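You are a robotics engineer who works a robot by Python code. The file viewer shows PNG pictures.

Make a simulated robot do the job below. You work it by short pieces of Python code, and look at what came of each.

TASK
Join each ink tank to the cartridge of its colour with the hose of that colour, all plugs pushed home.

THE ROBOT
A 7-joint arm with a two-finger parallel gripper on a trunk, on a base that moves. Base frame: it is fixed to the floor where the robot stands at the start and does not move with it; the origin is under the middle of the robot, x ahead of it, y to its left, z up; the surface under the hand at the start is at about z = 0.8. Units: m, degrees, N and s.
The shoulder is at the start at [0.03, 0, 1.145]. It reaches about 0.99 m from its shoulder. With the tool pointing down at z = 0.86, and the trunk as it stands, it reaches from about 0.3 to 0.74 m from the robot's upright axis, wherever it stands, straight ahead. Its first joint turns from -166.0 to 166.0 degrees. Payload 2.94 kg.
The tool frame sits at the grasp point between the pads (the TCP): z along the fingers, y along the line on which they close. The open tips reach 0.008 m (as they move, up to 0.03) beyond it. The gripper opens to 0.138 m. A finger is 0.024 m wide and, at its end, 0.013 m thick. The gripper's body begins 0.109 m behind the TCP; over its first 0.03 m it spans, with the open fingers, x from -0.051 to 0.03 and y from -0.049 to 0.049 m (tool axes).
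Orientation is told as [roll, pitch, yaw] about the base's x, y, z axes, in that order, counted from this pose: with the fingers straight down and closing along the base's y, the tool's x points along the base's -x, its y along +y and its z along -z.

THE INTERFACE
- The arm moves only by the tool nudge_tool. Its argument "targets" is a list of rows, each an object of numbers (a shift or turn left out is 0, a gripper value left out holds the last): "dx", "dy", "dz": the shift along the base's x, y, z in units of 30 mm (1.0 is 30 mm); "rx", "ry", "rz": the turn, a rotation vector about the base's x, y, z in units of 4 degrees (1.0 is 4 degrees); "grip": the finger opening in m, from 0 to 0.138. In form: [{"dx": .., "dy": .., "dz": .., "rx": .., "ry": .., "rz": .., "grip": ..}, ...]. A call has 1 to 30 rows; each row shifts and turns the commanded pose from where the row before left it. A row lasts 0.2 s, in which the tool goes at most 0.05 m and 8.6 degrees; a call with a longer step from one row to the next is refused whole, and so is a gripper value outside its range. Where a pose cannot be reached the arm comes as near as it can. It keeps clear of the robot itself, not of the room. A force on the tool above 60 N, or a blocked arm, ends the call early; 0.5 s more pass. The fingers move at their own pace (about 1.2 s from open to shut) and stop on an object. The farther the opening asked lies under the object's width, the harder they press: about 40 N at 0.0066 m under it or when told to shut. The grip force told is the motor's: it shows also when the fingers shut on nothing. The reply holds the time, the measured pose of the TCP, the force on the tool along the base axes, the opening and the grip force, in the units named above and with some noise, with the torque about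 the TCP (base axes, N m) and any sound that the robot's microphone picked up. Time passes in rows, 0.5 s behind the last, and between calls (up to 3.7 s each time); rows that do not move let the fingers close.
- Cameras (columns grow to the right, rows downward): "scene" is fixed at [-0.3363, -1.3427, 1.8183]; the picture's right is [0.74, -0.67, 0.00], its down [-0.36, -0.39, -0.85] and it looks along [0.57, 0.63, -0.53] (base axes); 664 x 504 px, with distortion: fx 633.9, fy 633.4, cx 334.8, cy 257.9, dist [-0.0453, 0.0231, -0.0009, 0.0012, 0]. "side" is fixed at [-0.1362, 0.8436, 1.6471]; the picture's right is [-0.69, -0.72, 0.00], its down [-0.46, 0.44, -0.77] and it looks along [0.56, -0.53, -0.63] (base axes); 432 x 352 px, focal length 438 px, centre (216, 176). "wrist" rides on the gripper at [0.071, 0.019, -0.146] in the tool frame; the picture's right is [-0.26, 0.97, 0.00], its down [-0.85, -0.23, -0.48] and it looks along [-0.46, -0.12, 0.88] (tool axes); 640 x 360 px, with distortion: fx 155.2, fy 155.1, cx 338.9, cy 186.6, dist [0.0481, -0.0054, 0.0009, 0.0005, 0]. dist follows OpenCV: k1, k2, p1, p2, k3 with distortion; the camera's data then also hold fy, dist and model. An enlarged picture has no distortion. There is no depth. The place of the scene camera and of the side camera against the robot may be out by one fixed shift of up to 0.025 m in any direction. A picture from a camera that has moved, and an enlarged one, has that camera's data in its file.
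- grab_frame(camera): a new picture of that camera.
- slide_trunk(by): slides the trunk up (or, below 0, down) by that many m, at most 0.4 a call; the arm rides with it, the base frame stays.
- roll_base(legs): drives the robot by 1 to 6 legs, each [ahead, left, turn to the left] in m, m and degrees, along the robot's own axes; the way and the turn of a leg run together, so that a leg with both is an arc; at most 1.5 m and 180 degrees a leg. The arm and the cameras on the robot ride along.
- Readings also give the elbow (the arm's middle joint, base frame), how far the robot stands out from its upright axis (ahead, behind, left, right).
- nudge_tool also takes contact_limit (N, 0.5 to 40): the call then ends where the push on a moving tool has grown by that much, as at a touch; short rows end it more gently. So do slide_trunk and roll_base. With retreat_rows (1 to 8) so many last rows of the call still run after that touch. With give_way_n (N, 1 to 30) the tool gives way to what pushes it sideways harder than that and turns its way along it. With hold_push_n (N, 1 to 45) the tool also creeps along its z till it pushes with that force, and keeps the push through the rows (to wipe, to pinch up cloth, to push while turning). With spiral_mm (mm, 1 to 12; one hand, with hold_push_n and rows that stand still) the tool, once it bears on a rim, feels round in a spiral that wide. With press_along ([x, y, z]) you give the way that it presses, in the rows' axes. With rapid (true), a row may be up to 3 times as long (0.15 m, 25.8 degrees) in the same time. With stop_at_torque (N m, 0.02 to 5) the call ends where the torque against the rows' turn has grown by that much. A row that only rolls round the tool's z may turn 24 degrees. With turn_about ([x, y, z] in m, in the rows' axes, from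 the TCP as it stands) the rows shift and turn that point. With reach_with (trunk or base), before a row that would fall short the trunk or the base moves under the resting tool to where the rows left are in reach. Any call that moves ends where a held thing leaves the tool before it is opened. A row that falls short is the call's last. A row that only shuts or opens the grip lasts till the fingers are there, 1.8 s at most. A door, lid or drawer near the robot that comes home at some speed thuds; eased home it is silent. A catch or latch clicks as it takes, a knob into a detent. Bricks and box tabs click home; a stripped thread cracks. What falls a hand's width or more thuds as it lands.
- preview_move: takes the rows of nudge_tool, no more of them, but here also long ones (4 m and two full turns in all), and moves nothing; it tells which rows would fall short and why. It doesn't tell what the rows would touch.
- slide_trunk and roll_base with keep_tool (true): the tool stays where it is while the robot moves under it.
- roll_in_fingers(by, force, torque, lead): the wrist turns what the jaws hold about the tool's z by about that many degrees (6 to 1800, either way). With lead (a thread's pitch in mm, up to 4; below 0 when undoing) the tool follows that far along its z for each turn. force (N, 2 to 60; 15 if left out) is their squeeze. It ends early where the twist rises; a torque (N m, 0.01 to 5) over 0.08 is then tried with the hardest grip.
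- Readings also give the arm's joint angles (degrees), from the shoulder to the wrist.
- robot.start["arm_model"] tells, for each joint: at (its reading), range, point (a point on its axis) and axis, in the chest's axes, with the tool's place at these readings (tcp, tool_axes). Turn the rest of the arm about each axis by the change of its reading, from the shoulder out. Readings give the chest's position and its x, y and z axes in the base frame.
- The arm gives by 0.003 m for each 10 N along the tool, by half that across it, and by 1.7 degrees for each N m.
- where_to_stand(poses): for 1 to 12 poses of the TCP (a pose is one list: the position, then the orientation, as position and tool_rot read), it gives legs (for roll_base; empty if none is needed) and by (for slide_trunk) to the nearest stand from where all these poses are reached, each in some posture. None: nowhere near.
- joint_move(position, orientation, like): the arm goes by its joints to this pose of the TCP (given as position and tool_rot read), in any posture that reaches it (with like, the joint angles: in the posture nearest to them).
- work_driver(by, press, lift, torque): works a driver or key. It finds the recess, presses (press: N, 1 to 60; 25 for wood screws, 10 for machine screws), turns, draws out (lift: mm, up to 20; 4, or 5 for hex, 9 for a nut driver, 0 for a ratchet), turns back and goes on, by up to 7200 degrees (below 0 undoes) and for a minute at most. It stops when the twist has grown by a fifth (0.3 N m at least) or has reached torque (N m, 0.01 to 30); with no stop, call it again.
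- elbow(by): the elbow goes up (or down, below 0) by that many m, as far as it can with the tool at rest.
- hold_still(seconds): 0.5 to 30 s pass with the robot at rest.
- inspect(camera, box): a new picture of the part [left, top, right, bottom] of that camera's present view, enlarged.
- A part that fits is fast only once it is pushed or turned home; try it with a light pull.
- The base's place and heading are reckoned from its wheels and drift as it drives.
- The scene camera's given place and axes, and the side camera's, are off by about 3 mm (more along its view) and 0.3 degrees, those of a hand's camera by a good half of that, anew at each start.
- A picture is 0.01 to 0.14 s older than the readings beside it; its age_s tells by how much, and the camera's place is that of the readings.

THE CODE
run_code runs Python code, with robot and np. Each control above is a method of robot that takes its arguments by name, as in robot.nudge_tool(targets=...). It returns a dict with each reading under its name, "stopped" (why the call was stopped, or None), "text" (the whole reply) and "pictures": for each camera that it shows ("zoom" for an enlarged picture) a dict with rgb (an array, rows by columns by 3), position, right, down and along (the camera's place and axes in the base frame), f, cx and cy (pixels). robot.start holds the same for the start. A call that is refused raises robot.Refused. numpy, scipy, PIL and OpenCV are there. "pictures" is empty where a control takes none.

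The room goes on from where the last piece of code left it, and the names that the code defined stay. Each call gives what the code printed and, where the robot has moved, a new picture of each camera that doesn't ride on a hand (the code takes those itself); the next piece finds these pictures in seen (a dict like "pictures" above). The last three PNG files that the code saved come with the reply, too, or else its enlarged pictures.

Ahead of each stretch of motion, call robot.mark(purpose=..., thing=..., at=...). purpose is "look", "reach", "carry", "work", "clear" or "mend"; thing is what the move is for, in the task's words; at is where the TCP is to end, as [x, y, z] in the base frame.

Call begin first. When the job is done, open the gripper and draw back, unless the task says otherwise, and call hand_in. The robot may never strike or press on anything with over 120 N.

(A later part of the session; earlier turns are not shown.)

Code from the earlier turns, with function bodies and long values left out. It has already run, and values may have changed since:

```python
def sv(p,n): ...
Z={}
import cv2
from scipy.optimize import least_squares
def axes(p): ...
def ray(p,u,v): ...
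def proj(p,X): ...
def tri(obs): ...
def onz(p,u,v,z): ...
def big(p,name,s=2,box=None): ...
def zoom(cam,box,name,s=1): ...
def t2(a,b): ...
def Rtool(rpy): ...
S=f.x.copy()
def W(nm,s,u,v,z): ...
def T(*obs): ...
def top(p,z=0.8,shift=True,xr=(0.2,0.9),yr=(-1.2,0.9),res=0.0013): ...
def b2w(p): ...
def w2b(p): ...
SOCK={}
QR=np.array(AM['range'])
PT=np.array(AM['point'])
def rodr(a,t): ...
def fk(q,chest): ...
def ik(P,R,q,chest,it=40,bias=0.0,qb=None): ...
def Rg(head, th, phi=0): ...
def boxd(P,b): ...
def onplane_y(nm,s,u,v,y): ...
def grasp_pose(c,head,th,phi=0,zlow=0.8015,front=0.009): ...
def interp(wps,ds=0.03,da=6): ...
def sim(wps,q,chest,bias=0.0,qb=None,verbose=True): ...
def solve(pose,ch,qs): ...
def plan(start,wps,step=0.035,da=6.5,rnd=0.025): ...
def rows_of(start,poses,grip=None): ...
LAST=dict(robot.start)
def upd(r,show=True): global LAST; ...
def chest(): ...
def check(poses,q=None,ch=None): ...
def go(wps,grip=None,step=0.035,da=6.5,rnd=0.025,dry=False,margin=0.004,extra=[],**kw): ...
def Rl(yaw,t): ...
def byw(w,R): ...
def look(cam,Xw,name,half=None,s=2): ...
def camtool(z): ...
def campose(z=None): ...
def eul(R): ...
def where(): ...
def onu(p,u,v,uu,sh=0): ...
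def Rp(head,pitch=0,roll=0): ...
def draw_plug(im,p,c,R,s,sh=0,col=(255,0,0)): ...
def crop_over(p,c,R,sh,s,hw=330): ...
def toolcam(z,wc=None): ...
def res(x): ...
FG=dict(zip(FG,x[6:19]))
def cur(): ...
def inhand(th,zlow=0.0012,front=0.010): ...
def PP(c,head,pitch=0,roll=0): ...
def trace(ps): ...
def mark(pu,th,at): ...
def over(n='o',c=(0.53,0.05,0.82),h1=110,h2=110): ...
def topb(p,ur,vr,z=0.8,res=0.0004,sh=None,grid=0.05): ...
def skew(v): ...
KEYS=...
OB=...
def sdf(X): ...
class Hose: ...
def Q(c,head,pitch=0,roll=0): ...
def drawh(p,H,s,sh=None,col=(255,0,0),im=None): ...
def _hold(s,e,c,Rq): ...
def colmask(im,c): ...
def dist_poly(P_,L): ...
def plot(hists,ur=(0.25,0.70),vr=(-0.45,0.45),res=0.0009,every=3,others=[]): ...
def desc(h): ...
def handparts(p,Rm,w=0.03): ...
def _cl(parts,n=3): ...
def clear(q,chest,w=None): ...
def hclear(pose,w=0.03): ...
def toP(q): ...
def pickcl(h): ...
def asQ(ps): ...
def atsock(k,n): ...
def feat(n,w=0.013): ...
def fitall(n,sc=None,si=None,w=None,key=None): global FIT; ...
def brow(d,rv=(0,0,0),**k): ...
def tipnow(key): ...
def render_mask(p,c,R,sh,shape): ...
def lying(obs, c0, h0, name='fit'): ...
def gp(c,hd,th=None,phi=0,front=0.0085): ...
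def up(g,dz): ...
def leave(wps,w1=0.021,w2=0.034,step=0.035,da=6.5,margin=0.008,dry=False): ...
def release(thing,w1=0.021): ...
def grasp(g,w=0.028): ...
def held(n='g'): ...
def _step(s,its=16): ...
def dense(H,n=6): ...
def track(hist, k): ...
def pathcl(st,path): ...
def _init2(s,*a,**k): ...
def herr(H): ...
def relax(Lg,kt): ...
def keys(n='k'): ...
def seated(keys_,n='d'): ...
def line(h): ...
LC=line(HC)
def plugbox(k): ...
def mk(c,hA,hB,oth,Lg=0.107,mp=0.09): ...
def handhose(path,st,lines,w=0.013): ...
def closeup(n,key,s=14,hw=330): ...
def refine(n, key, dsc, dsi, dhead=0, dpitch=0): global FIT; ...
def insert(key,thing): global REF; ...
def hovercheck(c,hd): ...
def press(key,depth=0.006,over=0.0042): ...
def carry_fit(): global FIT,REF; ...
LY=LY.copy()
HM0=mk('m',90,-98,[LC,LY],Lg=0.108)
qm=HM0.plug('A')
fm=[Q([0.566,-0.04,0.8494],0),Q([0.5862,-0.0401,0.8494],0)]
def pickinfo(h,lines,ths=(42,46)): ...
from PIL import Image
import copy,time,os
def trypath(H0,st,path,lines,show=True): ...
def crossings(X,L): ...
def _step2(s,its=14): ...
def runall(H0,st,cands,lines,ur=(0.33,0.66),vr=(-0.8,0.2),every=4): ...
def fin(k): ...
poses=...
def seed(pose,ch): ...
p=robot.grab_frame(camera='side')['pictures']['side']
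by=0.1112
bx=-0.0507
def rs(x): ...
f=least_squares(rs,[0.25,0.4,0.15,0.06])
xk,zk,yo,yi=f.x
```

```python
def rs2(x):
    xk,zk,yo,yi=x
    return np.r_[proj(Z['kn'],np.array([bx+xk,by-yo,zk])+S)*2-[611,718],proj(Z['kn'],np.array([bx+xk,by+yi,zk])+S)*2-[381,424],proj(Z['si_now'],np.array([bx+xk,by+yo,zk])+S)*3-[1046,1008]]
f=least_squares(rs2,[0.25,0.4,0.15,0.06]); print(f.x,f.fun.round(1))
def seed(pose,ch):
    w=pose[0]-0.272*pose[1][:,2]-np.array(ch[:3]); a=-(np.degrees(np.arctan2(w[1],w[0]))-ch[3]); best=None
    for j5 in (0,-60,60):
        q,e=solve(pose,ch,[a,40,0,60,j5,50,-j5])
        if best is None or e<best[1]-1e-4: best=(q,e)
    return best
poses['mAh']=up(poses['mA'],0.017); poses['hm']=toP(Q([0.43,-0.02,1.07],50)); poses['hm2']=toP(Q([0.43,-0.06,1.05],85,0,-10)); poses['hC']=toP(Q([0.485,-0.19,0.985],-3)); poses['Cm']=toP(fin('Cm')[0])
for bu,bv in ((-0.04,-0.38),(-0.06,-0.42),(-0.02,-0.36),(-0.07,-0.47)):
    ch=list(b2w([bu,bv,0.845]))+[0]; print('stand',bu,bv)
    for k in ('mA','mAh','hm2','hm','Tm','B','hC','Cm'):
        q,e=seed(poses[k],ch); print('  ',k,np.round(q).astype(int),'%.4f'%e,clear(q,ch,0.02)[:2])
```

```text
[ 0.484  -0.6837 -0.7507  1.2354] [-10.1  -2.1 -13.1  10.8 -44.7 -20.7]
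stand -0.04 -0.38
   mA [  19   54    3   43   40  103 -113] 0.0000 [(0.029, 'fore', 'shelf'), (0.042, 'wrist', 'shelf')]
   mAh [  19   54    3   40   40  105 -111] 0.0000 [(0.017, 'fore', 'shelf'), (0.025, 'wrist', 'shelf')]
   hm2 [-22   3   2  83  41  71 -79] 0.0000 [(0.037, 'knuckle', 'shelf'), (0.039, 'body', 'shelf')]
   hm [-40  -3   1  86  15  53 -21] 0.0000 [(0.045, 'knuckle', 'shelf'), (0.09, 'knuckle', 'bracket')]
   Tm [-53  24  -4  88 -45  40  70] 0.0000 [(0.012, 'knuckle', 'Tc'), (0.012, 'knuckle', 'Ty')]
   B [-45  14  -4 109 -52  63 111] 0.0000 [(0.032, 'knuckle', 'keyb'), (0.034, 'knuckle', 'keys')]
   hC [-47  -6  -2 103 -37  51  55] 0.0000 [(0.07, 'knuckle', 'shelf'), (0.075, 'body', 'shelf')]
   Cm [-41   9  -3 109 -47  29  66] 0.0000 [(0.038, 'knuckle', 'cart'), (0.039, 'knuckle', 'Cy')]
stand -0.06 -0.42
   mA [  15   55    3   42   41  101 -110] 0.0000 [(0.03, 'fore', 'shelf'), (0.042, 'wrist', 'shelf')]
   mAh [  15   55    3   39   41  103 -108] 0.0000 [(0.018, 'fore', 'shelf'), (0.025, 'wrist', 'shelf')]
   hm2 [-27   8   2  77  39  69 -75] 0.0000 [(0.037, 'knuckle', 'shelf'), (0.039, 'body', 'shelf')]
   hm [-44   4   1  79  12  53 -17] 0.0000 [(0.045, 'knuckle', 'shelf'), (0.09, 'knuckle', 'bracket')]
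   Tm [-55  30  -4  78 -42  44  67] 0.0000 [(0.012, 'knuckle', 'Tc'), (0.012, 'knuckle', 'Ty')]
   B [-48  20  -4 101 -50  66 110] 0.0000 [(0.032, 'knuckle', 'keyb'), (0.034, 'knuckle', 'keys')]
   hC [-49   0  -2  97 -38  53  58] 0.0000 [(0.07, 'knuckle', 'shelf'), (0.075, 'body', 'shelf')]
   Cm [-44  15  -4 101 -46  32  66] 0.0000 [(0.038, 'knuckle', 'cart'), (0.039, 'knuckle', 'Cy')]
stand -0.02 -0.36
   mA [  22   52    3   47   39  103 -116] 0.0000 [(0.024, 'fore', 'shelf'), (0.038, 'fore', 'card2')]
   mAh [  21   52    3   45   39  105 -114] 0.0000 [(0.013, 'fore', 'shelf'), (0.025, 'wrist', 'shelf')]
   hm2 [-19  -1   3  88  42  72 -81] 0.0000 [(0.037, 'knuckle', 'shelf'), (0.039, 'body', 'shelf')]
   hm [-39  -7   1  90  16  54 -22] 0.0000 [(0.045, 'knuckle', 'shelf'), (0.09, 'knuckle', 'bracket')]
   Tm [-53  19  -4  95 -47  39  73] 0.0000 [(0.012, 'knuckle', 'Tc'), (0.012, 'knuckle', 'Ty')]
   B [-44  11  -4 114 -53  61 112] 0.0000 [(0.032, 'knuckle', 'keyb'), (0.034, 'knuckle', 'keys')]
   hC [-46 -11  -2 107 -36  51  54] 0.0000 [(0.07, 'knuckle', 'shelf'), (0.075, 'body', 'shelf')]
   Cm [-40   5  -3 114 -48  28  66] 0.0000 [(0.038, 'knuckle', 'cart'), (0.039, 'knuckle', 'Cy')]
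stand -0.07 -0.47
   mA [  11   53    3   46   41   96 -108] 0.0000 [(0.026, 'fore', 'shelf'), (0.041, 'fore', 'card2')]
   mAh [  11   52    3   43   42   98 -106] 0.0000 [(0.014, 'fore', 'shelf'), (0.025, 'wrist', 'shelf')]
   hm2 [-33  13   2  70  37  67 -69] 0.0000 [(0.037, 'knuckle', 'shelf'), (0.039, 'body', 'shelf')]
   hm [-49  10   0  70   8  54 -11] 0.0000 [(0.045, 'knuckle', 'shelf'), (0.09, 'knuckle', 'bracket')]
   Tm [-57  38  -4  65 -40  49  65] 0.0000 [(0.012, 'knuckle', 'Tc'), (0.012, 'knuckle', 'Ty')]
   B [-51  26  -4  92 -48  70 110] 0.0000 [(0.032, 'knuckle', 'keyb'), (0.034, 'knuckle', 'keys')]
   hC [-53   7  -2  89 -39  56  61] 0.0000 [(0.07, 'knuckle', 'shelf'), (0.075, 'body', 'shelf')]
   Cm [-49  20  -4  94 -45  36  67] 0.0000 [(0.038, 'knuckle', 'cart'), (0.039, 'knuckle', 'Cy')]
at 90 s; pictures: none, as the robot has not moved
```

```python
def smooth(st,path,step=0.035,da=6.5,rnd=0.025):
    return asQ(plan(toP(st),[toP(q) for q in path],step,da,rnd))
def run2(H0,e,path,ds=0.01,da=5,log=None,**par):
    h=copy.deepcopy(H0)
    if 'mu' in par: h.mu=par['mu']
    if 'ks' in par: h.k=h.k*par['ks']
    hist=[]; md={'kb':9}
    for c,Rq,last in interp([h.plug(e)]+list(path),ds,da):
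        h.hold(e,c,Rq); h.step()
        for k,v in h.keyd().items(): md[k]=min(md.get(k,9),v)
        X=h.pts(); m=h.rad>0; md['kb']=min(md['kb'],(boxd(X[m],OB[-1] if False else ([0.402,-0.645,0.7],[0.497,-0.353,0.831]))-h.rad[m]).min())
        hist.append(line(h))
        if log is not None and last: log.append((np.round(c,3),)+desc(h))
    return h,hist,{k:round(float(v),3) for k,v in md.items() if v<0.04}
s1=[Q([0.584,-0.453,0.818],89,2,-2),Q([0.575,-0.42,0.845],88,6,-18)]
pa=s1+[Q([0.545,-0.33,0.895],88,4,-32),Q([0.505,-0.18,0.935],84,4,-28),Q([0.475,-0.05,0.98],58,0,-8),Q([0.475,0.03,0.99],20,0,0),Q([0.51,-0.02,0.94],5),Q([0.545,-0.04,0.885],1)]+fm[:1]
lg=[]; sp=smooth(qm,pa); print(len(sp)); h,hist,md=run2(HM0,'A',sp+fm[1:],log=lg); print(md)
for l in lg: print(*l)
```

```text
29
{'kb': 0.0, 'A': 0.014, 'M': -0.001, 'P': 0.023}
[ 0.584 -0.453  0.813] [ 0.576 -0.897  0.806] [-98.  -3.  -0.]
[ 0.582 -0.443  0.825] [ 0.577 -0.89   0.806] [-95.  -4.   1.]
[ 0.578 -0.43   0.836] [ 0.578 -0.875  0.806] [-93.  -4.   2.]
[ 0.572 -0.412  0.848] [ 0.58  -0.856  0.806] [-91.  -4.   4.]
[ 0.564 -0.387  0.863] [ 0.58  -0.827  0.806] [-89.  -5.   6.]
[ 0.555 -0.358  0.879] [ 0.58  -0.793  0.806] [-86.  -5.   8.]
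[ 0.545 -0.329  0.893] [ 0.578 -0.758  0.806] [-84.  -6.  10.]
[ 0.536 -0.298  0.903] [ 0.574 -0.722  0.806] [-82.  -6.  10.]
[ 0.528 -0.265  0.912] [ 0.57  -0.686  0.806] [-81.  -6.   9.]
[ 0.519 -0.233  0.921] [ 0.565 -0.65   0.806] [-80.  -5.   8.]
[ 0.511 -0.201  0.929] [ 0.559 -0.614  0.806] [-79.  -5.   7.]
[ 0.503 -0.172  0.938] [ 0.552 -0.58   0.806] [-78.  -5.   5.]
[ 0.497 -0.145  0.947] [ 0.546 -0.548  0.806] [-77.  -5.   4.]
[ 0.491 -0.119  0.956] [ 0.538 -0.516  0.805] [-76.  -5.   2.]
[ 0.485 -0.094  0.965] [ 0.529 -0.483  0.805] [-75.  -5.   1.]
[ 0.48  -0.069  0.973] [ 0.519 -0.451  0.805] [-74.  -4.   1.]
[ 0.476 -0.048  0.979] [ 0.515 -0.424  0.805] [-76.  -3.   0.]
[ 0.476 -0.032  0.982] [ 0.516 -0.402  0.805] [-76.  -3.   1.]
[ 0.476 -0.019  0.984] [ 0.516 -0.382  0.805] [-72.  -3.   2.]
[ 0.476 -0.006  0.986] [ 0.514 -0.365  0.805] [-66.  -1.   3.]
[0.476 0.008 0.987] [ 0.507 -0.348  0.806] [-65.  -1.  17.]
[0.476 0.019 0.987] [ 0.505 -0.334  0.806] [-61.   1.  19.]
[0.482 0.018 0.98 ] [ 0.497 -0.328  0.807] [-67.  -3.  49.]
[0.495 0.002 0.962] [ 0.496 -0.328  0.807] [-67.  -4.  58.]
[ 0.51  -0.016  0.939] [ 0.496 -0.328  0.806] [-66.  -4.  60.]
[ 0.527 -0.029  0.913] [ 0.497 -0.329  0.806] [-65.  -4.  60.]
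[ 0.545 -0.037  0.885] [ 0.499 -0.328  0.807] [-61.  -2.  44.]
[ 0.559 -0.04   0.861] [ 0.5   -0.328  0.807] [-56.  -0.  31.]
[ 0.566 -0.04   0.849] [ 0.501 -0.328  0.807] [-54.   0.  28.]
[ 0.586 -0.04   0.849] [ 0.5   -0.33   0.807] [-48.  -2.  31.]
at 90 s; pictures: none, as the robot has not moved
```

```python
def mkpath(x,pre,key):
    u4,z4,h4,u5,v5,z5,h5,r5,u6,v6,z6,h6,r6,r7=x; vs=SOCK[key][1]
    return pre+[Q([u4,-0.18,z4],h4,4,-28),Q([u5,v5,z5],h5,0,r5),Q([u6,v6,z6],h6,0,r6),Q([0.53,vs+(v6-vs)*0.2,0.90],h6*0.2,0,r7),Q([0.553,vs,0.868],0)]+fin(key)[:1]
def score(H0,st,path,key,lines,**par):
    sp=smooth(st,path); cl=pathcl(st,sp[:-2])
    if cl[0]<0.012: return 99,None,None,cl
    h,hist,md=run2(H0,'A',sp+fin(key)[1:],ds=0.012,da=7,**par); c,e=desc(h); pc=hclear(grasp_pose(c[:2],e[0],46),0.026)[0]
    ro=abs((e[2]+45)%90-45); hi=lambda t,x:max(0,t-x)*100
    J=ro/12+3*hi(0.016,md.get('P',1))+1.0*hi(0.008,md.get('M',1))+1.5*hi(0.008,md.get('A',1))+2*hi(0.018,pc[0])+0.1*len(sp)+hi(0.004,md.get('kb',1))
    return J,h,hist,(round(J,2),len(sp),c,e,md,pc,cl)
prem=s1+[Q([0.545,-0.33,0.895],88,4,-32)]
x0=np.array([0.508,0.93,84,0.475,-0.02,0.96,70,-12,0.48,0.06,0.95,35,5,5]); sg=np.array([0.008,0.01,5,0.02,0.03,0.025,12,8,0.025,0.03,0.025,15,10,8])
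rng=np.random.default_rng(1); POP=[]; t0=time.time()
while time.time()-t0<90:
    x=x0+sg*rng.normal(size=14)*(len(POP)>0); J,h,hist,info=score(HM0,qm,mkpath(x,prem,'Tm'),'Tm',[LC,LY]); POP.append((J,x,info))
POP.sort(key=lambda a:a[0]); print(len(POP))
for J,x,info in POP[:12]: print(x.round(3).tolist(),'\n    ',*info)
```

```text
44
[0.501, 0.959, 88.401, 0.452, -0.043, 0.962, 51.343, -10.651, 0.469, 0.097, 0.974, -5.669, 5.417, -7.94] 
     5.77 35 [ 0.439 -0.258  0.806] [-46.  -5.   8.] {'kb': -0.0, 'A': 0.019, 'M': -0.004, 'P': 0.021} (0.066, 'cam', 'bench') (0.017, 'body', 'shelf')
[0.51, 0.923, 87.394, 0.466, -0.046, 0.962, 75.34, -13.833, 0.458, 0.079, 0.906, 19.537, 5.395, -5.888] 
     7.4 31 [ 0.493 -0.321  0.807] [-47.  -3.  36.] {'kb': 0.006, 'A': 0.011, 'M': 0.001, 'P': 0.014} (0.019, 'knuckle', 'keys') (0.024, 'wrist', 'shelf')
[0.516, 0.934, 89.909, 0.455, -0.088, 0.979, 55.65, -14.611, 0.451, 0.092, 0.972, 24.199, 14.035, 5.97] 
     7.67 31 [ 0.469 -0.298  0.807] [-45.  -7.  38.] {'kb': -0.0, 'A': 0.012, 'M': -0.002, 'P': 0.026} (0.038, 'knuckle', 'keyb') (0.015, 'body', 'shelf')
[0.512, 0.946, 72.596, 0.48, -0.053, 0.975, 54.24, -15.963, 0.485, 0.078, 0.952, 23.108, -0.535, 12.076] 
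     7.98 28 [ 0.493 -0.317  0.807] [-47.  -4.  37.] {'kb': -0.001, 'A': 0.002, 'M': 0.001, 'P': 0.024} (0.023, 'knuckle', 'keyb') (0.024, 'wrist', 'shelf')
[0.506, 0.923, 86.931, 0.476, -0.053, 0.932, 63.334, -17.408, 0.507, 0.101, 0.972, 40.368, 0.718, 5.436] 
     8.17 29 [ 0.489 -0.312  0.807] [-46.  -4.  38.] {'kb': 0.002, 'A': -0.0, 'M': 0.001, 'P': 0.02} (0.027, 'knuckle', 'keyb') (0.016, 'body', 'shelf')
[0.5, 0.931, 68.599, 0.468, -0.03, 0.924, 52.21, -15.7, 0.466, 0.098, 0.959, 11.287, -3.547, 10.641] 
     8.23 30 [ 0.469 -0.286  0.807] [-41.  -7.  40.] {'kb': -0.002, 'A': 0.011, 'M': -0.005, 'P': 0.021} (0.046, 'knuckle', 'keyb') (0.024, 'wrist', 'shelf')
[0.501, 0.926, 82.885, 0.454, -0.048, 0.955, 63.751, -4.486, 0.508, 0.06, 0.962, 14.972, 11.374, 4.755] 
     8.42 30 [ 0.492 -0.322  0.807] [-49.  -3.  35.] {'kb': -0.001, 'A': 0.0, 'M': -0.0, 'P': 0.025} (0.019, 'knuckle', 'keys') (0.024, 'wrist', 'shelf')
[0.504, 0.936, 84.199, 0.469, -0.043, 0.954, 70.098, -14.205, 0.512, 0.09, 0.882, 6.665, 3.252, 1.622] 
     8.73 32 [ 0.492 -0.316  0.807] [-47.  -4.  37.] {'kb': 0.0, 'A': -0.001, 'M': 0.001, 'P': 0.018} (0.024, 'knuckle', 'keyb') (0.024, 'wrist', 'shelf')
[0.512, 0.919, 84.64, 0.499, -0.054, 0.946, 60.776, -23.965, 0.504, 0.099, 0.97, 38.639, 4.48, 6.915] 
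     9.4 29 [ 0.491 -0.313  0.807] [-46.  -4.  39.] {'kb': 0.006, 'A': -0.001, 'M': 0.001, 'P': 0.012} (0.026, 'knuckle', 'keyb') (0.015, 'body', 'shelf')
[0.512, 0.924, 82.803, 0.464, -0.024, 0.931, 64.744, -13.655, 0.472, 0.062, 0.943, 46.298, 1.768, 3.907] 
     10.05 29 [ 0.516 -0.355  0.806] [-51.  -3.  -3.] {'kb': 0.003, 'A': 0.006, 'M': -0.005, 'P': 0.02} (-0.008, 'knuckle', 'keys') (0.024, 'wrist', 'shelf')
[0.498, 0.936, 79.796, 0.465, -0.03, 0.973, 65.136, -9.777, 0.476, 0.035, 0.942, 20.744, 5.065, -3.991] 
     10.33 29 [ 0.514 -0.35   0.806] [-48.  -3.  -4.] {'kb': -0.001, 'A': 0.004, 'M': -0.006, 'P': 0.023} (-0.005, 'knuckle', 'keys') (0.024, 'wrist', 'shelf')
[0.506, 0.939, 84.17, 0.475, -0.041, 0.972, 57.594, -6.673, 0.518, 0.014, 0.888, 44.253, 30.479, -3.007] 
     10.35 34 [ 0.514 -0.406  0.806] [-77.  -3.  -9.] {'kb': 0.0, 'A': 0.019, 'M': 0.01, 'P': 0.022} (-0.011, 'knuckle', 'keys') (0.013, 'body', 'shelf')
at 90 s; pictures: none, as the robot has not moved
```

```python
def mkw(x):
    u3,u4,z4,h4,r4,u5,v5,z5,h5,u6,v6,z6,h6,r6=x
    return [Q([0.585,-0.453,0.818],90,2,-2),Q([0.583,-0.42,0.845],90,6,-20),Q([u3,-0.33,0.895],(90+h4)/2,4,-38),Q([u4,-0.18,z4],h4,4,r4),Q([u5,v5,z5],h5,2,r4*0.9),Q([u6,v6,z6],h6,0,r6),Q([0.558,-0.04+(v6+0.04)*0.1,0.878],h6*0.1)]+fin('Tm')[:1]
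def scorew(path,**par):
    sp=smooth(qm,path); cl=pathcl(qm,sp[:-2])
    if cl[0]<0.012: return 99,None,None,cl
    h,hist,md=run2(HM0,'A',sp+fin('Tm')[1:],ds=0.012,da=7,**par); c,e=desc(h); pc=hclear(grasp_pose(c[:2],e[0],42),0.024)[0]
    ro=abs((e[2]+45)%90-45); hi=lambda t,x:max(0,t-x)*100
    J=ro/12+3*hi(0.016,md.get('P',1))+3*hi(0.018,pc[0])+0.1*len(sp)
    return J,h,hist,(round(J,2),len(sp),c,e,md,pc,cl)
x0=np.array([0.57,0.565,0.915,93,-45,0.552,-0.03,0.915,85,0.548,-0.0,0.91,50,-12]); sg=np.array([0.007,0.008,0.008,4,4,0.005,0.02,0.01,8,0.006,0.015,0.012,12,8])
POPW=[]; t0=time.time()
while time.time()-t0<150:
    x=x0+sg*rng.normal(size=14)*(len(POPW)>0); J,h,hist,info=scorew(mkw(x)); POPW.append((J,x,info))
POPW.sort(key=lambda a:a[0]); print(len(POPW),sum(p[0]<99 for p in POPW))
for J,x,info in POPW[:16]: print(x.round(3).tolist(),'\n    ',*info)
```

```text
94 64
[0.574, 0.571, 0.911, 96.109, -40.717, 0.551, -0.01, 0.931, 85.53, 0.548, -0.005, 0.903, 51.874, -15.295] 
     8.32 32 [ 0.573 -0.424  0.807] [-78.  12.  11.] {'P': 0.008} (0.012, 'body', 'cart') (0.015, 'wrist', 'shelf')
[0.58, 0.58, 0.919, 96.524, -47.425, 0.55, -0.007, 0.915, 83.981, 0.54, 0.002, 0.918, 40.47, -16.057] 
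     8.87 32 [ 0.574 -0.411  0.807] [-79.  14.  14.] {'P': 0.008} (0.011, 'body', 'cart') (0.021, 'wrist', 'shelf')
[0.576, 0.582, 0.921, 93.108, -44.077, 0.548, -0.025, 0.905, 85.894, 0.546, -0.011, 0.918, 32.944, -11.774] 
     9.0 32 [ 0.572 -0.418  0.807] [-78.  12.  12.] {'P': 0.007} (0.011, 'body', 'cart') (0.022, 'wrist', 'shelf')
[0.568, 0.571, 0.917, 93.149, -44.335, 0.546, -0.022, 0.928, 89.239, 0.538, 0.004, 0.899, 46.72, -11.329] 
     9.32 33 [ 0.569 -0.419  0.807] [-81.  13.  11.] {'P': 0.006} (0.011, 'body', 'cart') (0.026, 'body', 'shelf')
[0.579, 0.558, 0.914, 94.456, -36.781, 0.556, -0.038, 0.928, 83.29, 0.543, 0.007, 0.911, 61.444, -16.398] 
     9.42 31 [ 0.567 -0.422  0.807] [-81.  12.  11.] {'P': 0.004} (0.012, 'body', 'cart') (0.012, 'body', 'shelf')
[0.577, 0.567, 0.905, 94.191, -47.797, 0.561, -0.019, 0.908, 87.292, 0.548, 0.019, 0.915, 56.931, -20.433] 
     9.98 32 [ 0.571 -0.409  0.807] [-82.  14.  13.] {'P': 0.005} (0.01, 'cam', 'cart') (0.024, 'wrist', 'shelf')
[0.572, 0.561, 0.92, 96.107, -44.891, 0.561, -0.05, 0.924, 81.059, 0.543, 0.009, 0.902, 60.071, -21.49] 
     10.02 31 [ 0.567 -0.422  0.807] [-81.  12.  11.] {'P': 0.002} (0.012, 'body', 'cart') (0.023, 'wrist', 'shelf')
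[0.577, 0.572, 0.925, 92.899, -43.902, 0.549, -0.053, 0.919, 87.147, 0.541, 0.009, 0.889, 47.852, -17.043] 
     10.05 31 [ 0.567 -0.418  0.807] [-80.  13.  15.] {'P': 0.004} (0.011, 'body', 'cart') (0.023, 'wrist', 'shelf')
[0.57, 0.565, 0.915, 93.0, -45.0, 0.552, -0.03, 0.915, 85.0, 0.548, -0.0, 0.91, 50.0, -12.0] 
     10.12 32 [ 0.567 -0.422  0.807] [-81.  12.  11.] {'P': 0.002} (0.012, 'body', 'cart') (0.021, 'body', 'shelf')
[0.576, 0.568, 0.926, 92.24, -51.555, 0.554, -0.033, 0.905, 90.21, 0.55, 0.007, 0.906, 52.365, -9.965] 
     10.13 33 [ 0.57  -0.419  0.807] [-82.  13.  10.] {'P': 0.003} (0.011, 'body', 'cart') (0.02, 'body', 'shelf')
[0.569, 0.569, 0.922, 94.986, -48.235, 0.551, -0.005, 0.905, 82.973, 0.545, -0.003, 0.897, 33.808, 8.448] 
     10.18 34 [ 0.57  -0.416  0.807] [-81.  13.  13.] {'P': 0.004} (0.011, 'body', 'cart') (0.025, 'wrist', 'shelf')
[0.573, 0.564, 0.9, 88.539, -48.302, 0.56, -0.039, 0.922, 96.714, 0.55, -0.006, 0.906, 37.731, -9.548] 
     10.22 33 [ 0.57  -0.421  0.807] [-80.  12.  11.] {'P': 0.002} (0.012, 'body', 'cart') (0.025, 'wrist', 'shelf')
[0.574, 0.568, 0.917, 91.763, -38.275, 0.546, -0.03, 0.909, 93.256, 0.557, 0.019, 0.919, 33.169, 4.65] 
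     10.37 33 [ 0.563 -0.396  0.808] [-80.  16.  20.] {'A': 0.037, 'M': 0.04, 'P': 0.005} (0.011, 'body', 'cart') (0.012, 'body', 'shelf')
[0.566, 0.564, 0.905, 94.511, -45.721, 0.556, -0.042, 0.906, 99.702, 0.543, -0.009, 0.901, 46.345, -19.328] 
     10.47 33 [ 0.574 -0.42   0.806] [-70.  -2. -14.] {'P': -0.002} (0.016, 'body', 'cart') (0.019, 'wrist', 'shelf')
[0.565, 0.558, 0.903, 97.009, -45.388, 0.56, -0.054, 0.912, 85.289, 0.556, 0.027, 0.902, 35.837, -26.271] 
     10.5 31 [ 0.559 -0.395  0.807] [-74.  14.  24.] {'A': 0.033, 'M': 0.034, 'P': -0.002} (0.018, 'knuckle', 'keyb') (0.025, 'wrist', 'shelf')
[0.581, 0.566, 0.913, 88.452, -47.478, 0.551, -0.003, 0.909, 99.355, 0.542, -0.005, 0.92, 47.118, -18.642] 
     10.53 34 [ 0.571 -0.421  0.807] [-81.  12.  10.] {'P': 0.001} (0.012, 'body', 'cart') (0.025, 'wrist', 'shelf')
at 90 s; pictures: none, as the robot has not moved
```

```python
def mkp2(x,pre,key):
    u4,z4,h4,u5,v5,z5,h5,u6,v6,z6,h6,p6,r6,v7,h7=x; vs=SOCK[key][1]
    return pre+[Q([u4,-0.18,z4],h4,4,-26),Q([u5,v5,z5],h5,0,-10*h5/60),Q([u6,v6,z6],h6,p6,r6),Q([0.53,vs+v7,0.905],h7),Q([0.553,vs,0.869],0)]+fin(key)[:1]
x0=np.array([0.505,0.94,82,0.465,-0.04,0.985,50,0.44,0.06,1.01,5,0,0,0.01,0]); sg=np.array([0.005,0.008,5,0.015,0.03,0.03,12,0.035,0.045,0.05,18,8,8,0.012,6])
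POP=[]; t0=time.time()
while time.time()-t0<280:
    x=x0+sg*rng.normal(size=15)*(len(POP)>0); J,h,hist,info=score(HM0,qm,mkp2(x,prem,'Tm'),'Tm',[LC,LY]); POP.append((J,x,info))
POP.sort(key=lambda a:a[0]); print(len(POP))
for J,x,info in POP[:14]: print(x.round(3).tolist(),'\n    ',*info)
im=plot([],ur=(0.33,0.6),vr=(-0.45,-0.1),res=0.0003,others=[LC,LY])
for J,x,info in POP:
    if J<99: c,e=info[2],info[3]; cv2.putText(im,'%d'%e[2],(int((-0.1-c[1])/0.0003),int((0.6-c[0])/0.0003)),0,0.4,(200,0,0) if abs((e[2]+45)%90-45)>15 else (0,0,220))
Image.fromarray(im).save('pl.png')
```

```text
105
[0.506, 0.937, 86.244, 0.475, -0.069, 1.01, 53.012, 0.369, 0.008, 1.023, 13.852, -2.175, -7.794, 0.013, -10.771] 
     5.27 33 [ 0.451 -0.285  0.806] [-45.  -5.   8.] {'kb': -0.001, 'M': -0.0, 'P': 0.026} (0.049, 'knuckle', 'keyb') (0.016, 'body', 'shelf')
[0.509, 0.947, 82.477, 0.483, -0.056, 0.974, 44.69, 0.419, 0.149, 0.929, 10.111, -7.4, -9.45, 0.012, -9.014] 
     5.27 34 [ 0.411 -0.237  0.806] [-53.  -5.   8.] {'kb': 0.0, 'A': 0.022, 'M': -0.0, 'P': 0.025} (0.066, 'cam', 'bench') (0.02, 'body', 'shelf')
[0.512, 0.937, 85.63, 0.46, -0.027, 0.999, 33.14, 0.414, 0.103, 0.916, 5.392, -2.623, -7.28, 0.011, 1.913] 
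     5.43 33 [ 0.448 -0.264  0.806] [-44.  -5.  10.] {'kb': 0.002, 'A': 0.03, 'M': -0.003, 'P': 0.027} (0.066, 'cam', 'bench') (0.018, 'body', 'shelf')
[0.496, 0.951, 75.728, 0.461, -0.048, 0.976, 46.978, 0.391, 0.085, 1.013, 6.252, 8.812, 9.03, 0.026, 11.273] 
     5.47 33 [ 0.425 -0.242  0.806] [-49.  -5.   8.] {'kb': -0.002, 'A': 0.036, 'M': -0.001, 'P': 0.027} (0.066, 'cam', 'bench') (0.024, 'wrist', 'shelf')
[0.503, 0.948, 86.601, 0.468, -0.015, 0.972, 34.777, 0.374, 0.057, 1.001, 5.194, 0.336, 9.539, -0.001, -4.801] 
     5.47 34 [ 0.437 -0.258  0.806] [-47.  -5.   8.] {'kb': -0.0, 'M': -0.002, 'P': 0.026} (0.066, 'cam', 'bench') (0.017, 'body', 'shelf')
[0.507, 0.935, 82.431, 0.475, -0.026, 0.933, 35.43, 0.341, 0.089, 1.02, 29.174, 0.367, -9.219, 0.023, -7.975] 
     5.47 35 [ 0.416 -0.249  0.806] [-52.  -5.   8.] {'kb': -0.0, 'M': -0.001, 'P': 0.026} (0.066, 'cam', 'bench') (0.024, 'wrist', 'shelf')
[0.501, 0.947, 86.893, 0.488, -0.038, 0.989, 42.709, 0.421, 0.073, 1.055, 12.586, -16.468, 3.901, 0.01, -3.663] 
     5.47 34 [ 0.426 -0.236  0.806] [-49.  -5.   8.] {'kb': 0.001, 'A': 0.036, 'M': -0.003, 'P': 0.023} (0.066, 'cam', 'bench') (0.019, 'body', 'shelf')
[0.506, 0.931, 86.772, 0.476, -0.036, 0.961, 59.366, 0.462, 0.053, 1.048, -18.919, -4.668, -7.49, 0.012, 10.095] 
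     5.57 37 [ 0.423 -0.23   0.806] [-49.  -5.   8.] {'kb': 0.003, 'A': 0.034, 'M': -0.003, 'P': 0.019} (0.066, 'cam', 'bench') (0.023, 'body', 'shelf')
[0.504, 0.956, 86.19, 0.457, -0.028, 0.957, 48.182, 0.447, 0.067, 1.025, -11.325, -14.826, -2.903, -0.001, -4.201] 
     5.67 36 [ 0.42  -0.229  0.806] [-51.  -5.   8.] {'kb': -0.0, 'A': 0.034, 'M': -0.002, 'P': 0.023} (0.066, 'cam', 'bench') (0.014, 'body', 'shelf')
[0.505, 0.934, 78.218, 0.46, -0.071, 1.046, 43.237, 0.453, 0.068, 1.042, -1.878, -10.372, 13.118, 0.009, 0.702] 
     5.68 34 [ 0.426 -0.242  0.806] [-50.  -5.   7.] {'kb': -0.001, 'A': 0.024, 'M': -0.004, 'P': 0.027} (0.066, 'cam', 'bench') (0.024, 'wrist', 'shelf')
[0.508, 0.938, 84.413, 0.445, -0.079, 0.974, 66.514, 0.414, 0.033, 1.093, 5.835, 0.03, -8.377, 0.011, 3.577] 
     5.68 34 [ 0.424 -0.237  0.806] [-51.  -5.   7.] {'kb': -0.001, 'A': 0.037, 'M': -0.004, 'P': 0.025} (0.066, 'cam', 'bench') (0.022, 'body', 'shelf')
[0.502, 0.961, 78.481, 0.473, -0.027, 1.018, 48.064, 0.408, 0.016, 1.051, 6.934, 2.77, -6.502, 0.012, 1.315] 
     5.72 32 [ 0.458 -0.267  0.806] [-41.  -5.  11.] {'kb': -0.0, 'A': 0.039, 'M': -0.004, 'P': 0.024} (0.064, 'knuckle', 'keyb') (0.019, 'body', 'shelf')
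[0.501, 0.951, 85.723, 0.467, -0.001, 1.013, 58.951, 0.422, 0.098, 0.955, 2.724, -13.546, -13.635, 0.015, -0.492] 
     5.73 34 [ 0.434 -0.246  0.806] [-49.  -4.  16.] {'kb': 0.003, 'A': 0.03, 'M': -0.001, 'P': 0.018} (0.066, 'cam', 'bench') (0.016, 'body', 'shelf')
[0.505, 0.946, 80.697, 0.485, -0.034, 1.011, 41.005, 0.435, 0.083, 0.969, -4.471, 0.642, 9.953, 0.021, 6.205] 
     5.73 33 [ 0.447 -0.261  0.806] [-44.  -5.  10.] {'kb': -0.0, 'A': 0.026, 'M': -0.004, 'P': 0.024} (0.066, 'cam', 'bench') (0.02, 'body', 'shelf')
at 90 s; pictures: pl.png
```

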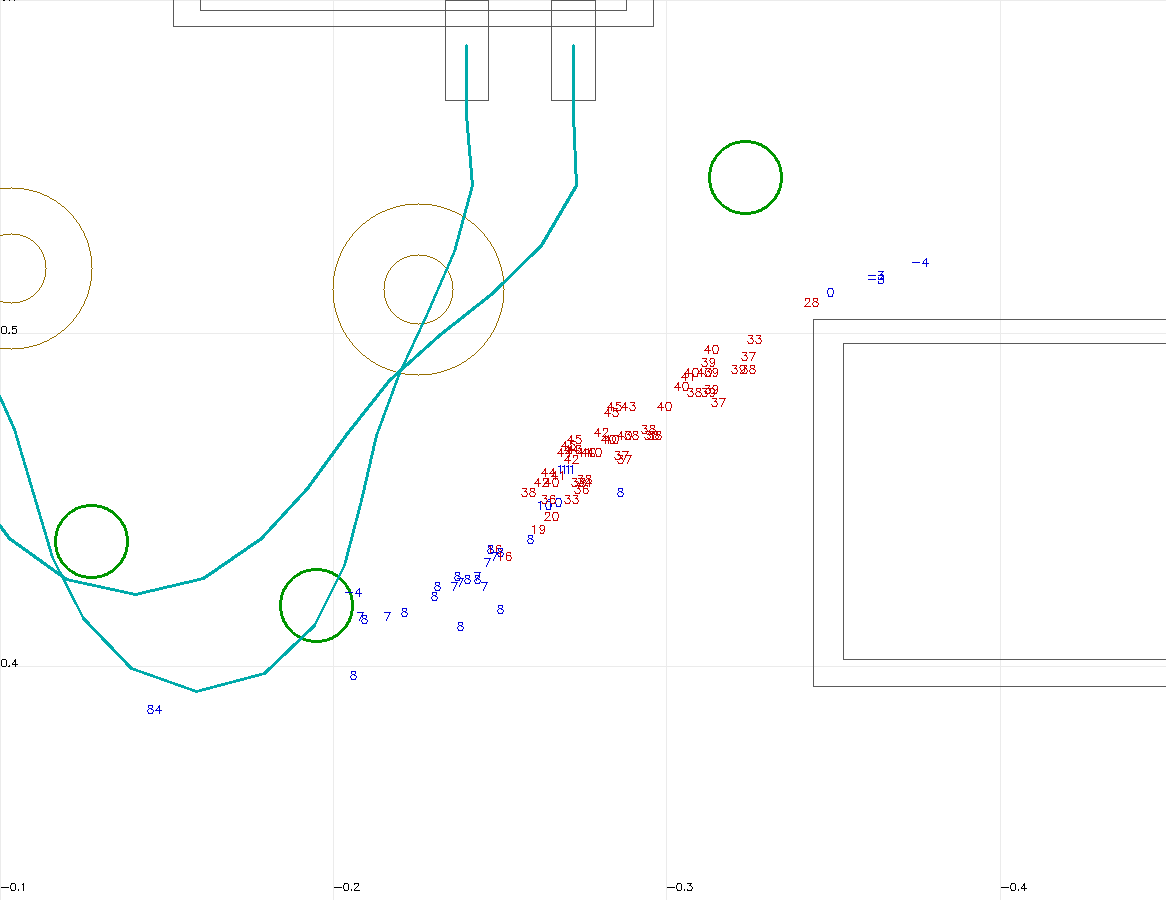

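```python
def nearcl(c,hd,lines,w=0.026,th=46):
    p,R=grasp_pose(c[:2],hd,th); parts=handparts(p,R,w); parts['tips']=(p+np.array([[x,y,0.024] for x in(-0.006,0.006) for y in (-w/2-0.007,w/2+0.007)])@R.T,0.008); m=9
    for X,r in parts.values():
        Xb=w2b(X)
        for L in lines: m=min(m,np.linalg.norm(Xb[:,None]-dense(L,2)[None],axis=2).min()-r-0.002)
        for k in KEYS.values(): m=min(m,np.linalg.norm(Xb-[k[0],k[1],0.804],axis=1).min()-r-0.012)
    return round(m,3)
x0=np.array([0.507,0.937,86,0.472,-0.06,1.0,55,0.35,0.0,1.02,14,0,0,0.008,0]); sg=np.array([0.003,0.005,3,0.008,0.015,0.02,8,0.02,0.03,0.035,12,5,5,0.006,4])
POP=[]; t0=time.time()
while time.time()-t0<200:
    x=x0+sg*rng.normal(size=15)*(len(POP)>0); J,h,hist,info=score(HM0,qm,mkp2(x,prem,'Tm'),'Tm',[LC,LY])
    if J<99: n_=nearcl(info[2],info[3][0],[LC,LY]); J+=max(0,0.025-n_)*100; info=info+(n_,)
    POP.append((J,x,info,hist))
POP.sort(key=lambda a:a[0]); print(len(POP))
for J,x,info,_ in POP[:12]: print(x.round(3).tolist(),'\n    ',*info)
Image.fromarray(np.vstack([plot([p[3]],ur=(0.24,0.62),vr=(-0.7,0.15),res=0.0008,every=3,others=[LC,LY]) for p in POP[:2]])).save('pl.png')
```

```text
75
[0.513, 0.929, 81.866, 0.471, -0.06, 0.999, 69.978, 0.313, -0.005, 0.975, 10.37, 2.574, -7.218, 0.014, -3.384] 
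     4.28 35 [ 0.44  -0.297  0.806] [-50.  -5.   7.] {'kb': 0.003, 'M': 0.007, 'P': 0.018} (0.041, 'knuckle', 'keyb') (0.013, 'body', 'shelf') 0.038
[0.507, 0.94, 86.035, 0.469, -0.083, 0.994, 50.357, 0.335, 0.005, 1.025, 18.572, -1.391, -4.281, 0.007, -1.332] 
     4.38 32 [ 0.43  -0.293  0.806] [-52.  -5.   7.] {'kb': -0.002, 'M': 0.012, 'P': 0.033} (0.046, 'knuckle', 'keyb') (0.019, 'body', 'shelf') 0.037
[0.501, 0.935, 85.946, 0.462, -0.068, 0.983, 56.038, 0.325, -0.008, 1.068, 30.81, 9.452, 2.076, 0.006, 1.315] 
     4.38 32 [ 0.437 -0.291  0.806] [-50.  -5.   7.] {'kb': -0.002, 'M': 0.009, 'P': 0.026} (0.047, 'knuckle', 'keyb') (0.024, 'wrist', 'shelf') 0.033
[0.505, 0.938, 84.846, 0.467, -0.053, 1.031, 58.52, 0.341, 0.016, 1.028, 23.782, -2.758, 0.689, 0.018, 0.076] 
     4.38 32 [ 0.441 -0.285  0.806] [-48.  -5.   7.] {'kb': -0.0, 'M': 0.006, 'P': 0.025} (0.051, 'knuckle', 'keyb') (0.016, 'body', 'shelf') 0.026
[0.505, 0.931, 87.219, 0.476, -0.057, 1.006, 60.068, 0.327, -0.01, 0.99, -8.299, 2.671, -1.13, 0.01, 2.533] 
     4.48 36 [ 0.428 -0.282  0.806] [-51.  -5.   7.] {'kb': 0.001, 'M': 0.013, 'P': 0.021} (0.055, 'knuckle', 'keyb') (0.015, 'body', 'shelf') 0.027
[0.505, 0.938, 87.765, 0.472, -0.068, 1.012, 56.507, 0.341, 0.001, 1.016, 9.666, 4.408, 8.594, 0.005, -0.546] 
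     4.48 34 [ 0.437 -0.288  0.806] [-49.  -5.   7.] {'kb': -0.001, 'M': 0.009, 'P': 0.026} (0.049, 'knuckle', 'keyb') (0.015, 'body', 'shelf') 0.03
[0.511, 0.945, 85.602, 0.472, -0.06, 0.994, 54.697, 0.345, 0.013, 1.008, 7.745, -1.5, -3.061, 0.008, 2.157] 
     4.48 34 [ 0.432 -0.282  0.806] [-50.  -5.   7.] {'kb': -0.001, 'M': 0.012, 'P': 0.025} (0.055, 'knuckle', 'keyb') (0.014, 'body', 'shelf') 0.026
[0.505, 0.933, 87.614, 0.474, -0.089, 0.987, 47.883, 0.349, -0.018, 1.037, 8.053, -1.25, 6.332, 0.007, -1.89] 
     4.58 34 [ 0.435 -0.293  0.806] [-51.  -5.   7.] {'kb': -0.002, 'M': 0.01, 'P': 0.031} (0.045, 'knuckle', 'keyb') (0.021, 'body', 'shelf') 0.035
[0.508, 0.936, 83.166, 0.474, -0.099, 1.019, 54.991, 0.317, 0.017, 0.989, 8.408, -8.93, -3.745, 0.009, -0.338] 
     4.58 34 [ 0.417 -0.282  0.806] [-54.  -5.   7.] {'kb': -0.002, 'M': 0.021, 'P': 0.028} (0.058, 'knuckle', 'keyb') (0.016, 'body', 'shelf') 0.03
[0.505, 0.931, 85.79, 0.467, -0.043, 0.975, 44.66, 0.331, -0.004, 1.041, 0.87, -3.647, -7.88, 0.007, -4.122] 
     4.48 35 [ 0.41  -0.27   0.806] [-55.  -5.   7.] {'kb': -0.0, 'M': 0.021, 'P': 0.025} (0.066, 'cam', 'bench') (0.024, 'wrist', 'shelf') 0.023
[0.507, 0.937, 86.0, 0.472, -0.06, 1.0, 55.0, 0.35, 0.0, 1.02, 14.0, 0.0, 0.0, 0.008, 0.0] 
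     4.78 33 [ 0.447 -0.29   0.806] [-47.  -5.   7.] {'kb': -0.001, 'M': 0.004, 'P': 0.025} (0.046, 'knuckle', 'keyb') (0.018, 'body', 'shelf') 0.03
[0.508, 0.94, 80.418, 0.481, -0.062, 0.985, 54.578, 0.311, -0.024, 1.026, 30.072, -0.509, 1.886, 0.006, 3.376] 
     4.78 32 [ 0.445 -0.311  0.806] [-50.  -5.   7.] {'kb': -0.002, 'A': 0.037, 'M': 0.004, 'P': 0.026} (0.029, 'knuckle', 'keyb') (0.02, 'body', 'shelf') 0.047
at 90 s; pictures: pl.png
```

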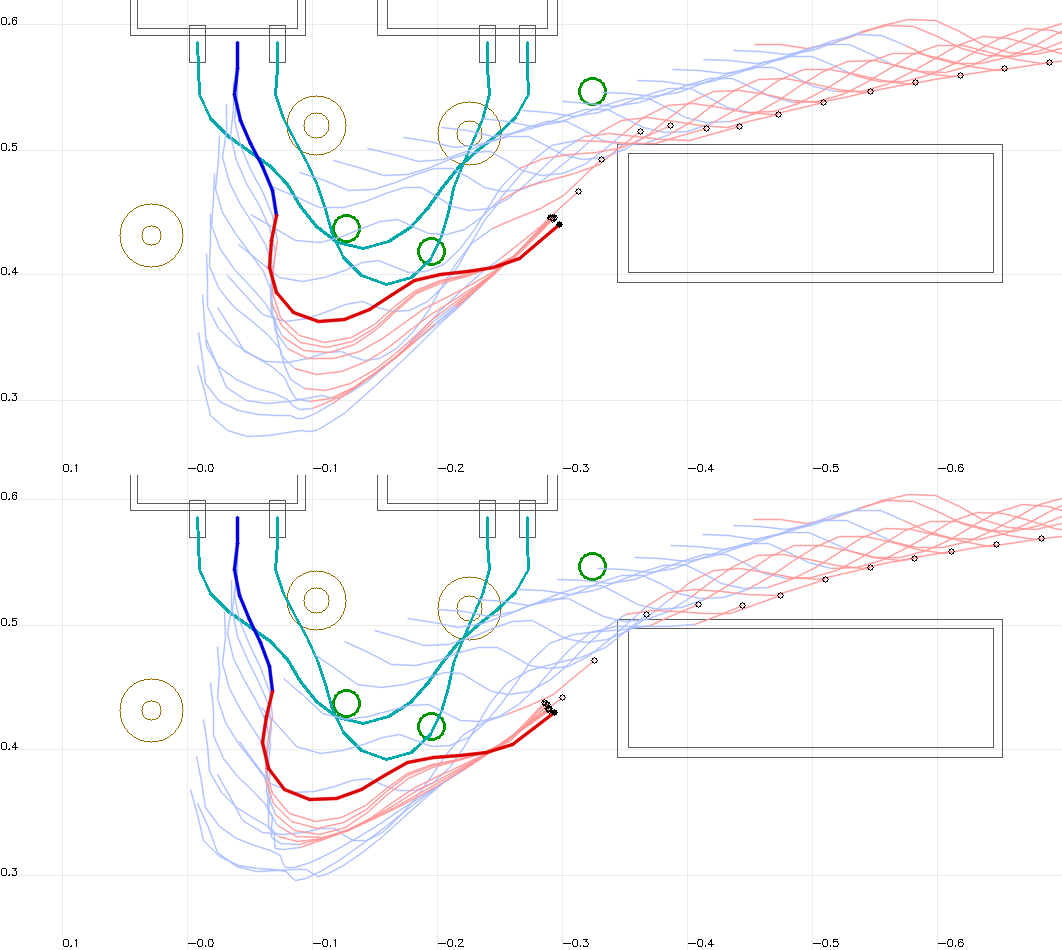

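```python
tgt=b2w([-0.052,-0.405,0]); x_,y_,h_=LAST['robot x, y, heading']; d=tgt[:2]-[x_,y_]; a=np.radians(h_)
leg=[float(d[0]*np.cos(a)+d[1]*np.sin(a)),float(-d[0]*np.sin(a)+d[1]*np.cos(a)),0.0]; print(leg)
ch=np.array(chest()); w_=min(clear(LAST['joint angles'],list(ch+np.r_[d*t,0,0]))[0] for t in np.linspace(0,1,50)); print(w_)
assert w_[0]>0.02
mark('reach','magenta hose',cur()[0]+np.r_[d,0])
r=upd(robot.roll_base(legs=[leg])); print(r['text'])
```

```text
[0.054664391321868136, -0.5195917677863553, 0.0]
(0.041, 'knuckle', 'tanks')
stop None | t 95.0 uvz [ 0.5238 -0.6066  0.8984] head,phi,-th [  0.2   0.3 -45.9] F [ 0.8  0.8 -0.3] w 0.0209 gf 0.0 
   q [31.7, 6.1, 12.7, 108.2, 39.7, 29.6, -56.3] chest [-0.0007, -0.4171, 0.8462] [(0.06, 'knuckle', 'keys'), (0.072, 'body', 'shelf'), (0.075, 'knuckle', 'keyb')]
   stops so far : 1
t: 95.0
position: [0.6031, -0.5278, 0.8984]
tool_rot: [0.5, -45.9, 7.8]
force: [0.7, 0.9, -0.3]
torque: [0.01, 0.01, -0.03]
width: 0.0209
grip_force: 0.0
joint angles: [31.7, 6.1, 12.7, 108.2, 39.7, 29.6, -56.3]
elbow: [0.0915, -0.4472, 1.2014]
trunk travel left (down, up): [-0.066, 0.388]
robot x, y, heading: [-0.0034, -0.4181, 0.0]
stands out: [0.636, 0.283, 0.283, 0.283]
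chest position: [-0.0007, -0.4171, 0.8462]
chest axes: [[1.0, -0.0014, 0.0], [0.0014, 1.0, 0.0], [0.0, 0.0, 1.0]]
stops so far: 1
at 95 s; pictures: scene, side
```

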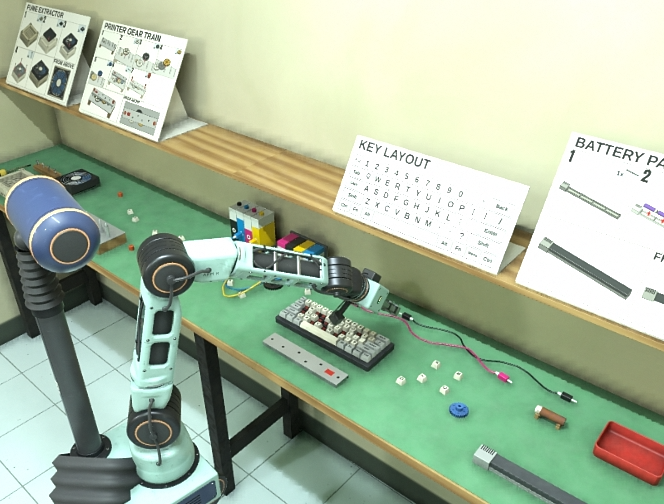

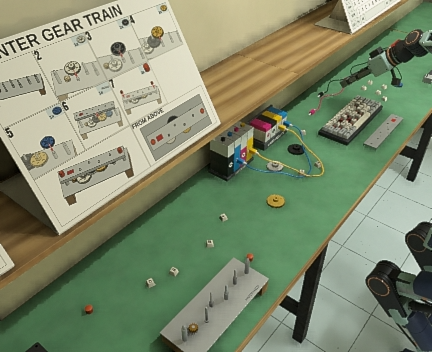

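```python
p,R=cur(); X=p-0.09*R[:,2]; look('scene',X,'o_sc'); look('side',X,'o_si',s=3)
w=robot.grab_frame(camera='wrist')['pictures']['wrist']; big(w,'w.png',2); print(FG)
for c,s,ks in (('sc',2,('Ru1','Ru2','Rd1','Rd2')),('si',3,('Lu1','Lu2','Ld1','Ld2'))):
    print(c,{k:(proj(Z['o_'+c],p+R@feat(k)+S)*s).round().tolist() for k in ks})
```

```text
{'a': np.float64(0.020978125757190814), 'b': np.float64(0.047230834968033195), 'z1': np.float64(-0.16326369544880465), 'z2': np.float64(-0.12132114717238386), 'e0': np.float64(0.00790212370967623), 'e1': np.float64(0.030552000003733613), 'hw': np.float64(0.011685477747325505), 'kx': np.float64(0.01327092488800549), 'ky': np.float64(0.03163307433665416), 'kz': np.float64(-0.006149849159359647), 'my': np.float64(0.03270507185124551), 'mz': np.float64(-0.04626220225250796), 'dw': np.float64(0.000568129855675458)}
sc {'Ru1': [762.0, 401.0], 'Ru2': [852.0, 458.0], 'Rd1': [658.0, 611.0], 'Rd2': [751.0, 663.0]}
si {'Lu1': [817.0, 337.0], 'Lu2': [624.0, 442.0], 'Ld1': [931.0, 534.0], 'Ld2': [736.0, 635.0]}
at 95 s; pictures: o_sc.png, o_si.png, w.png
```

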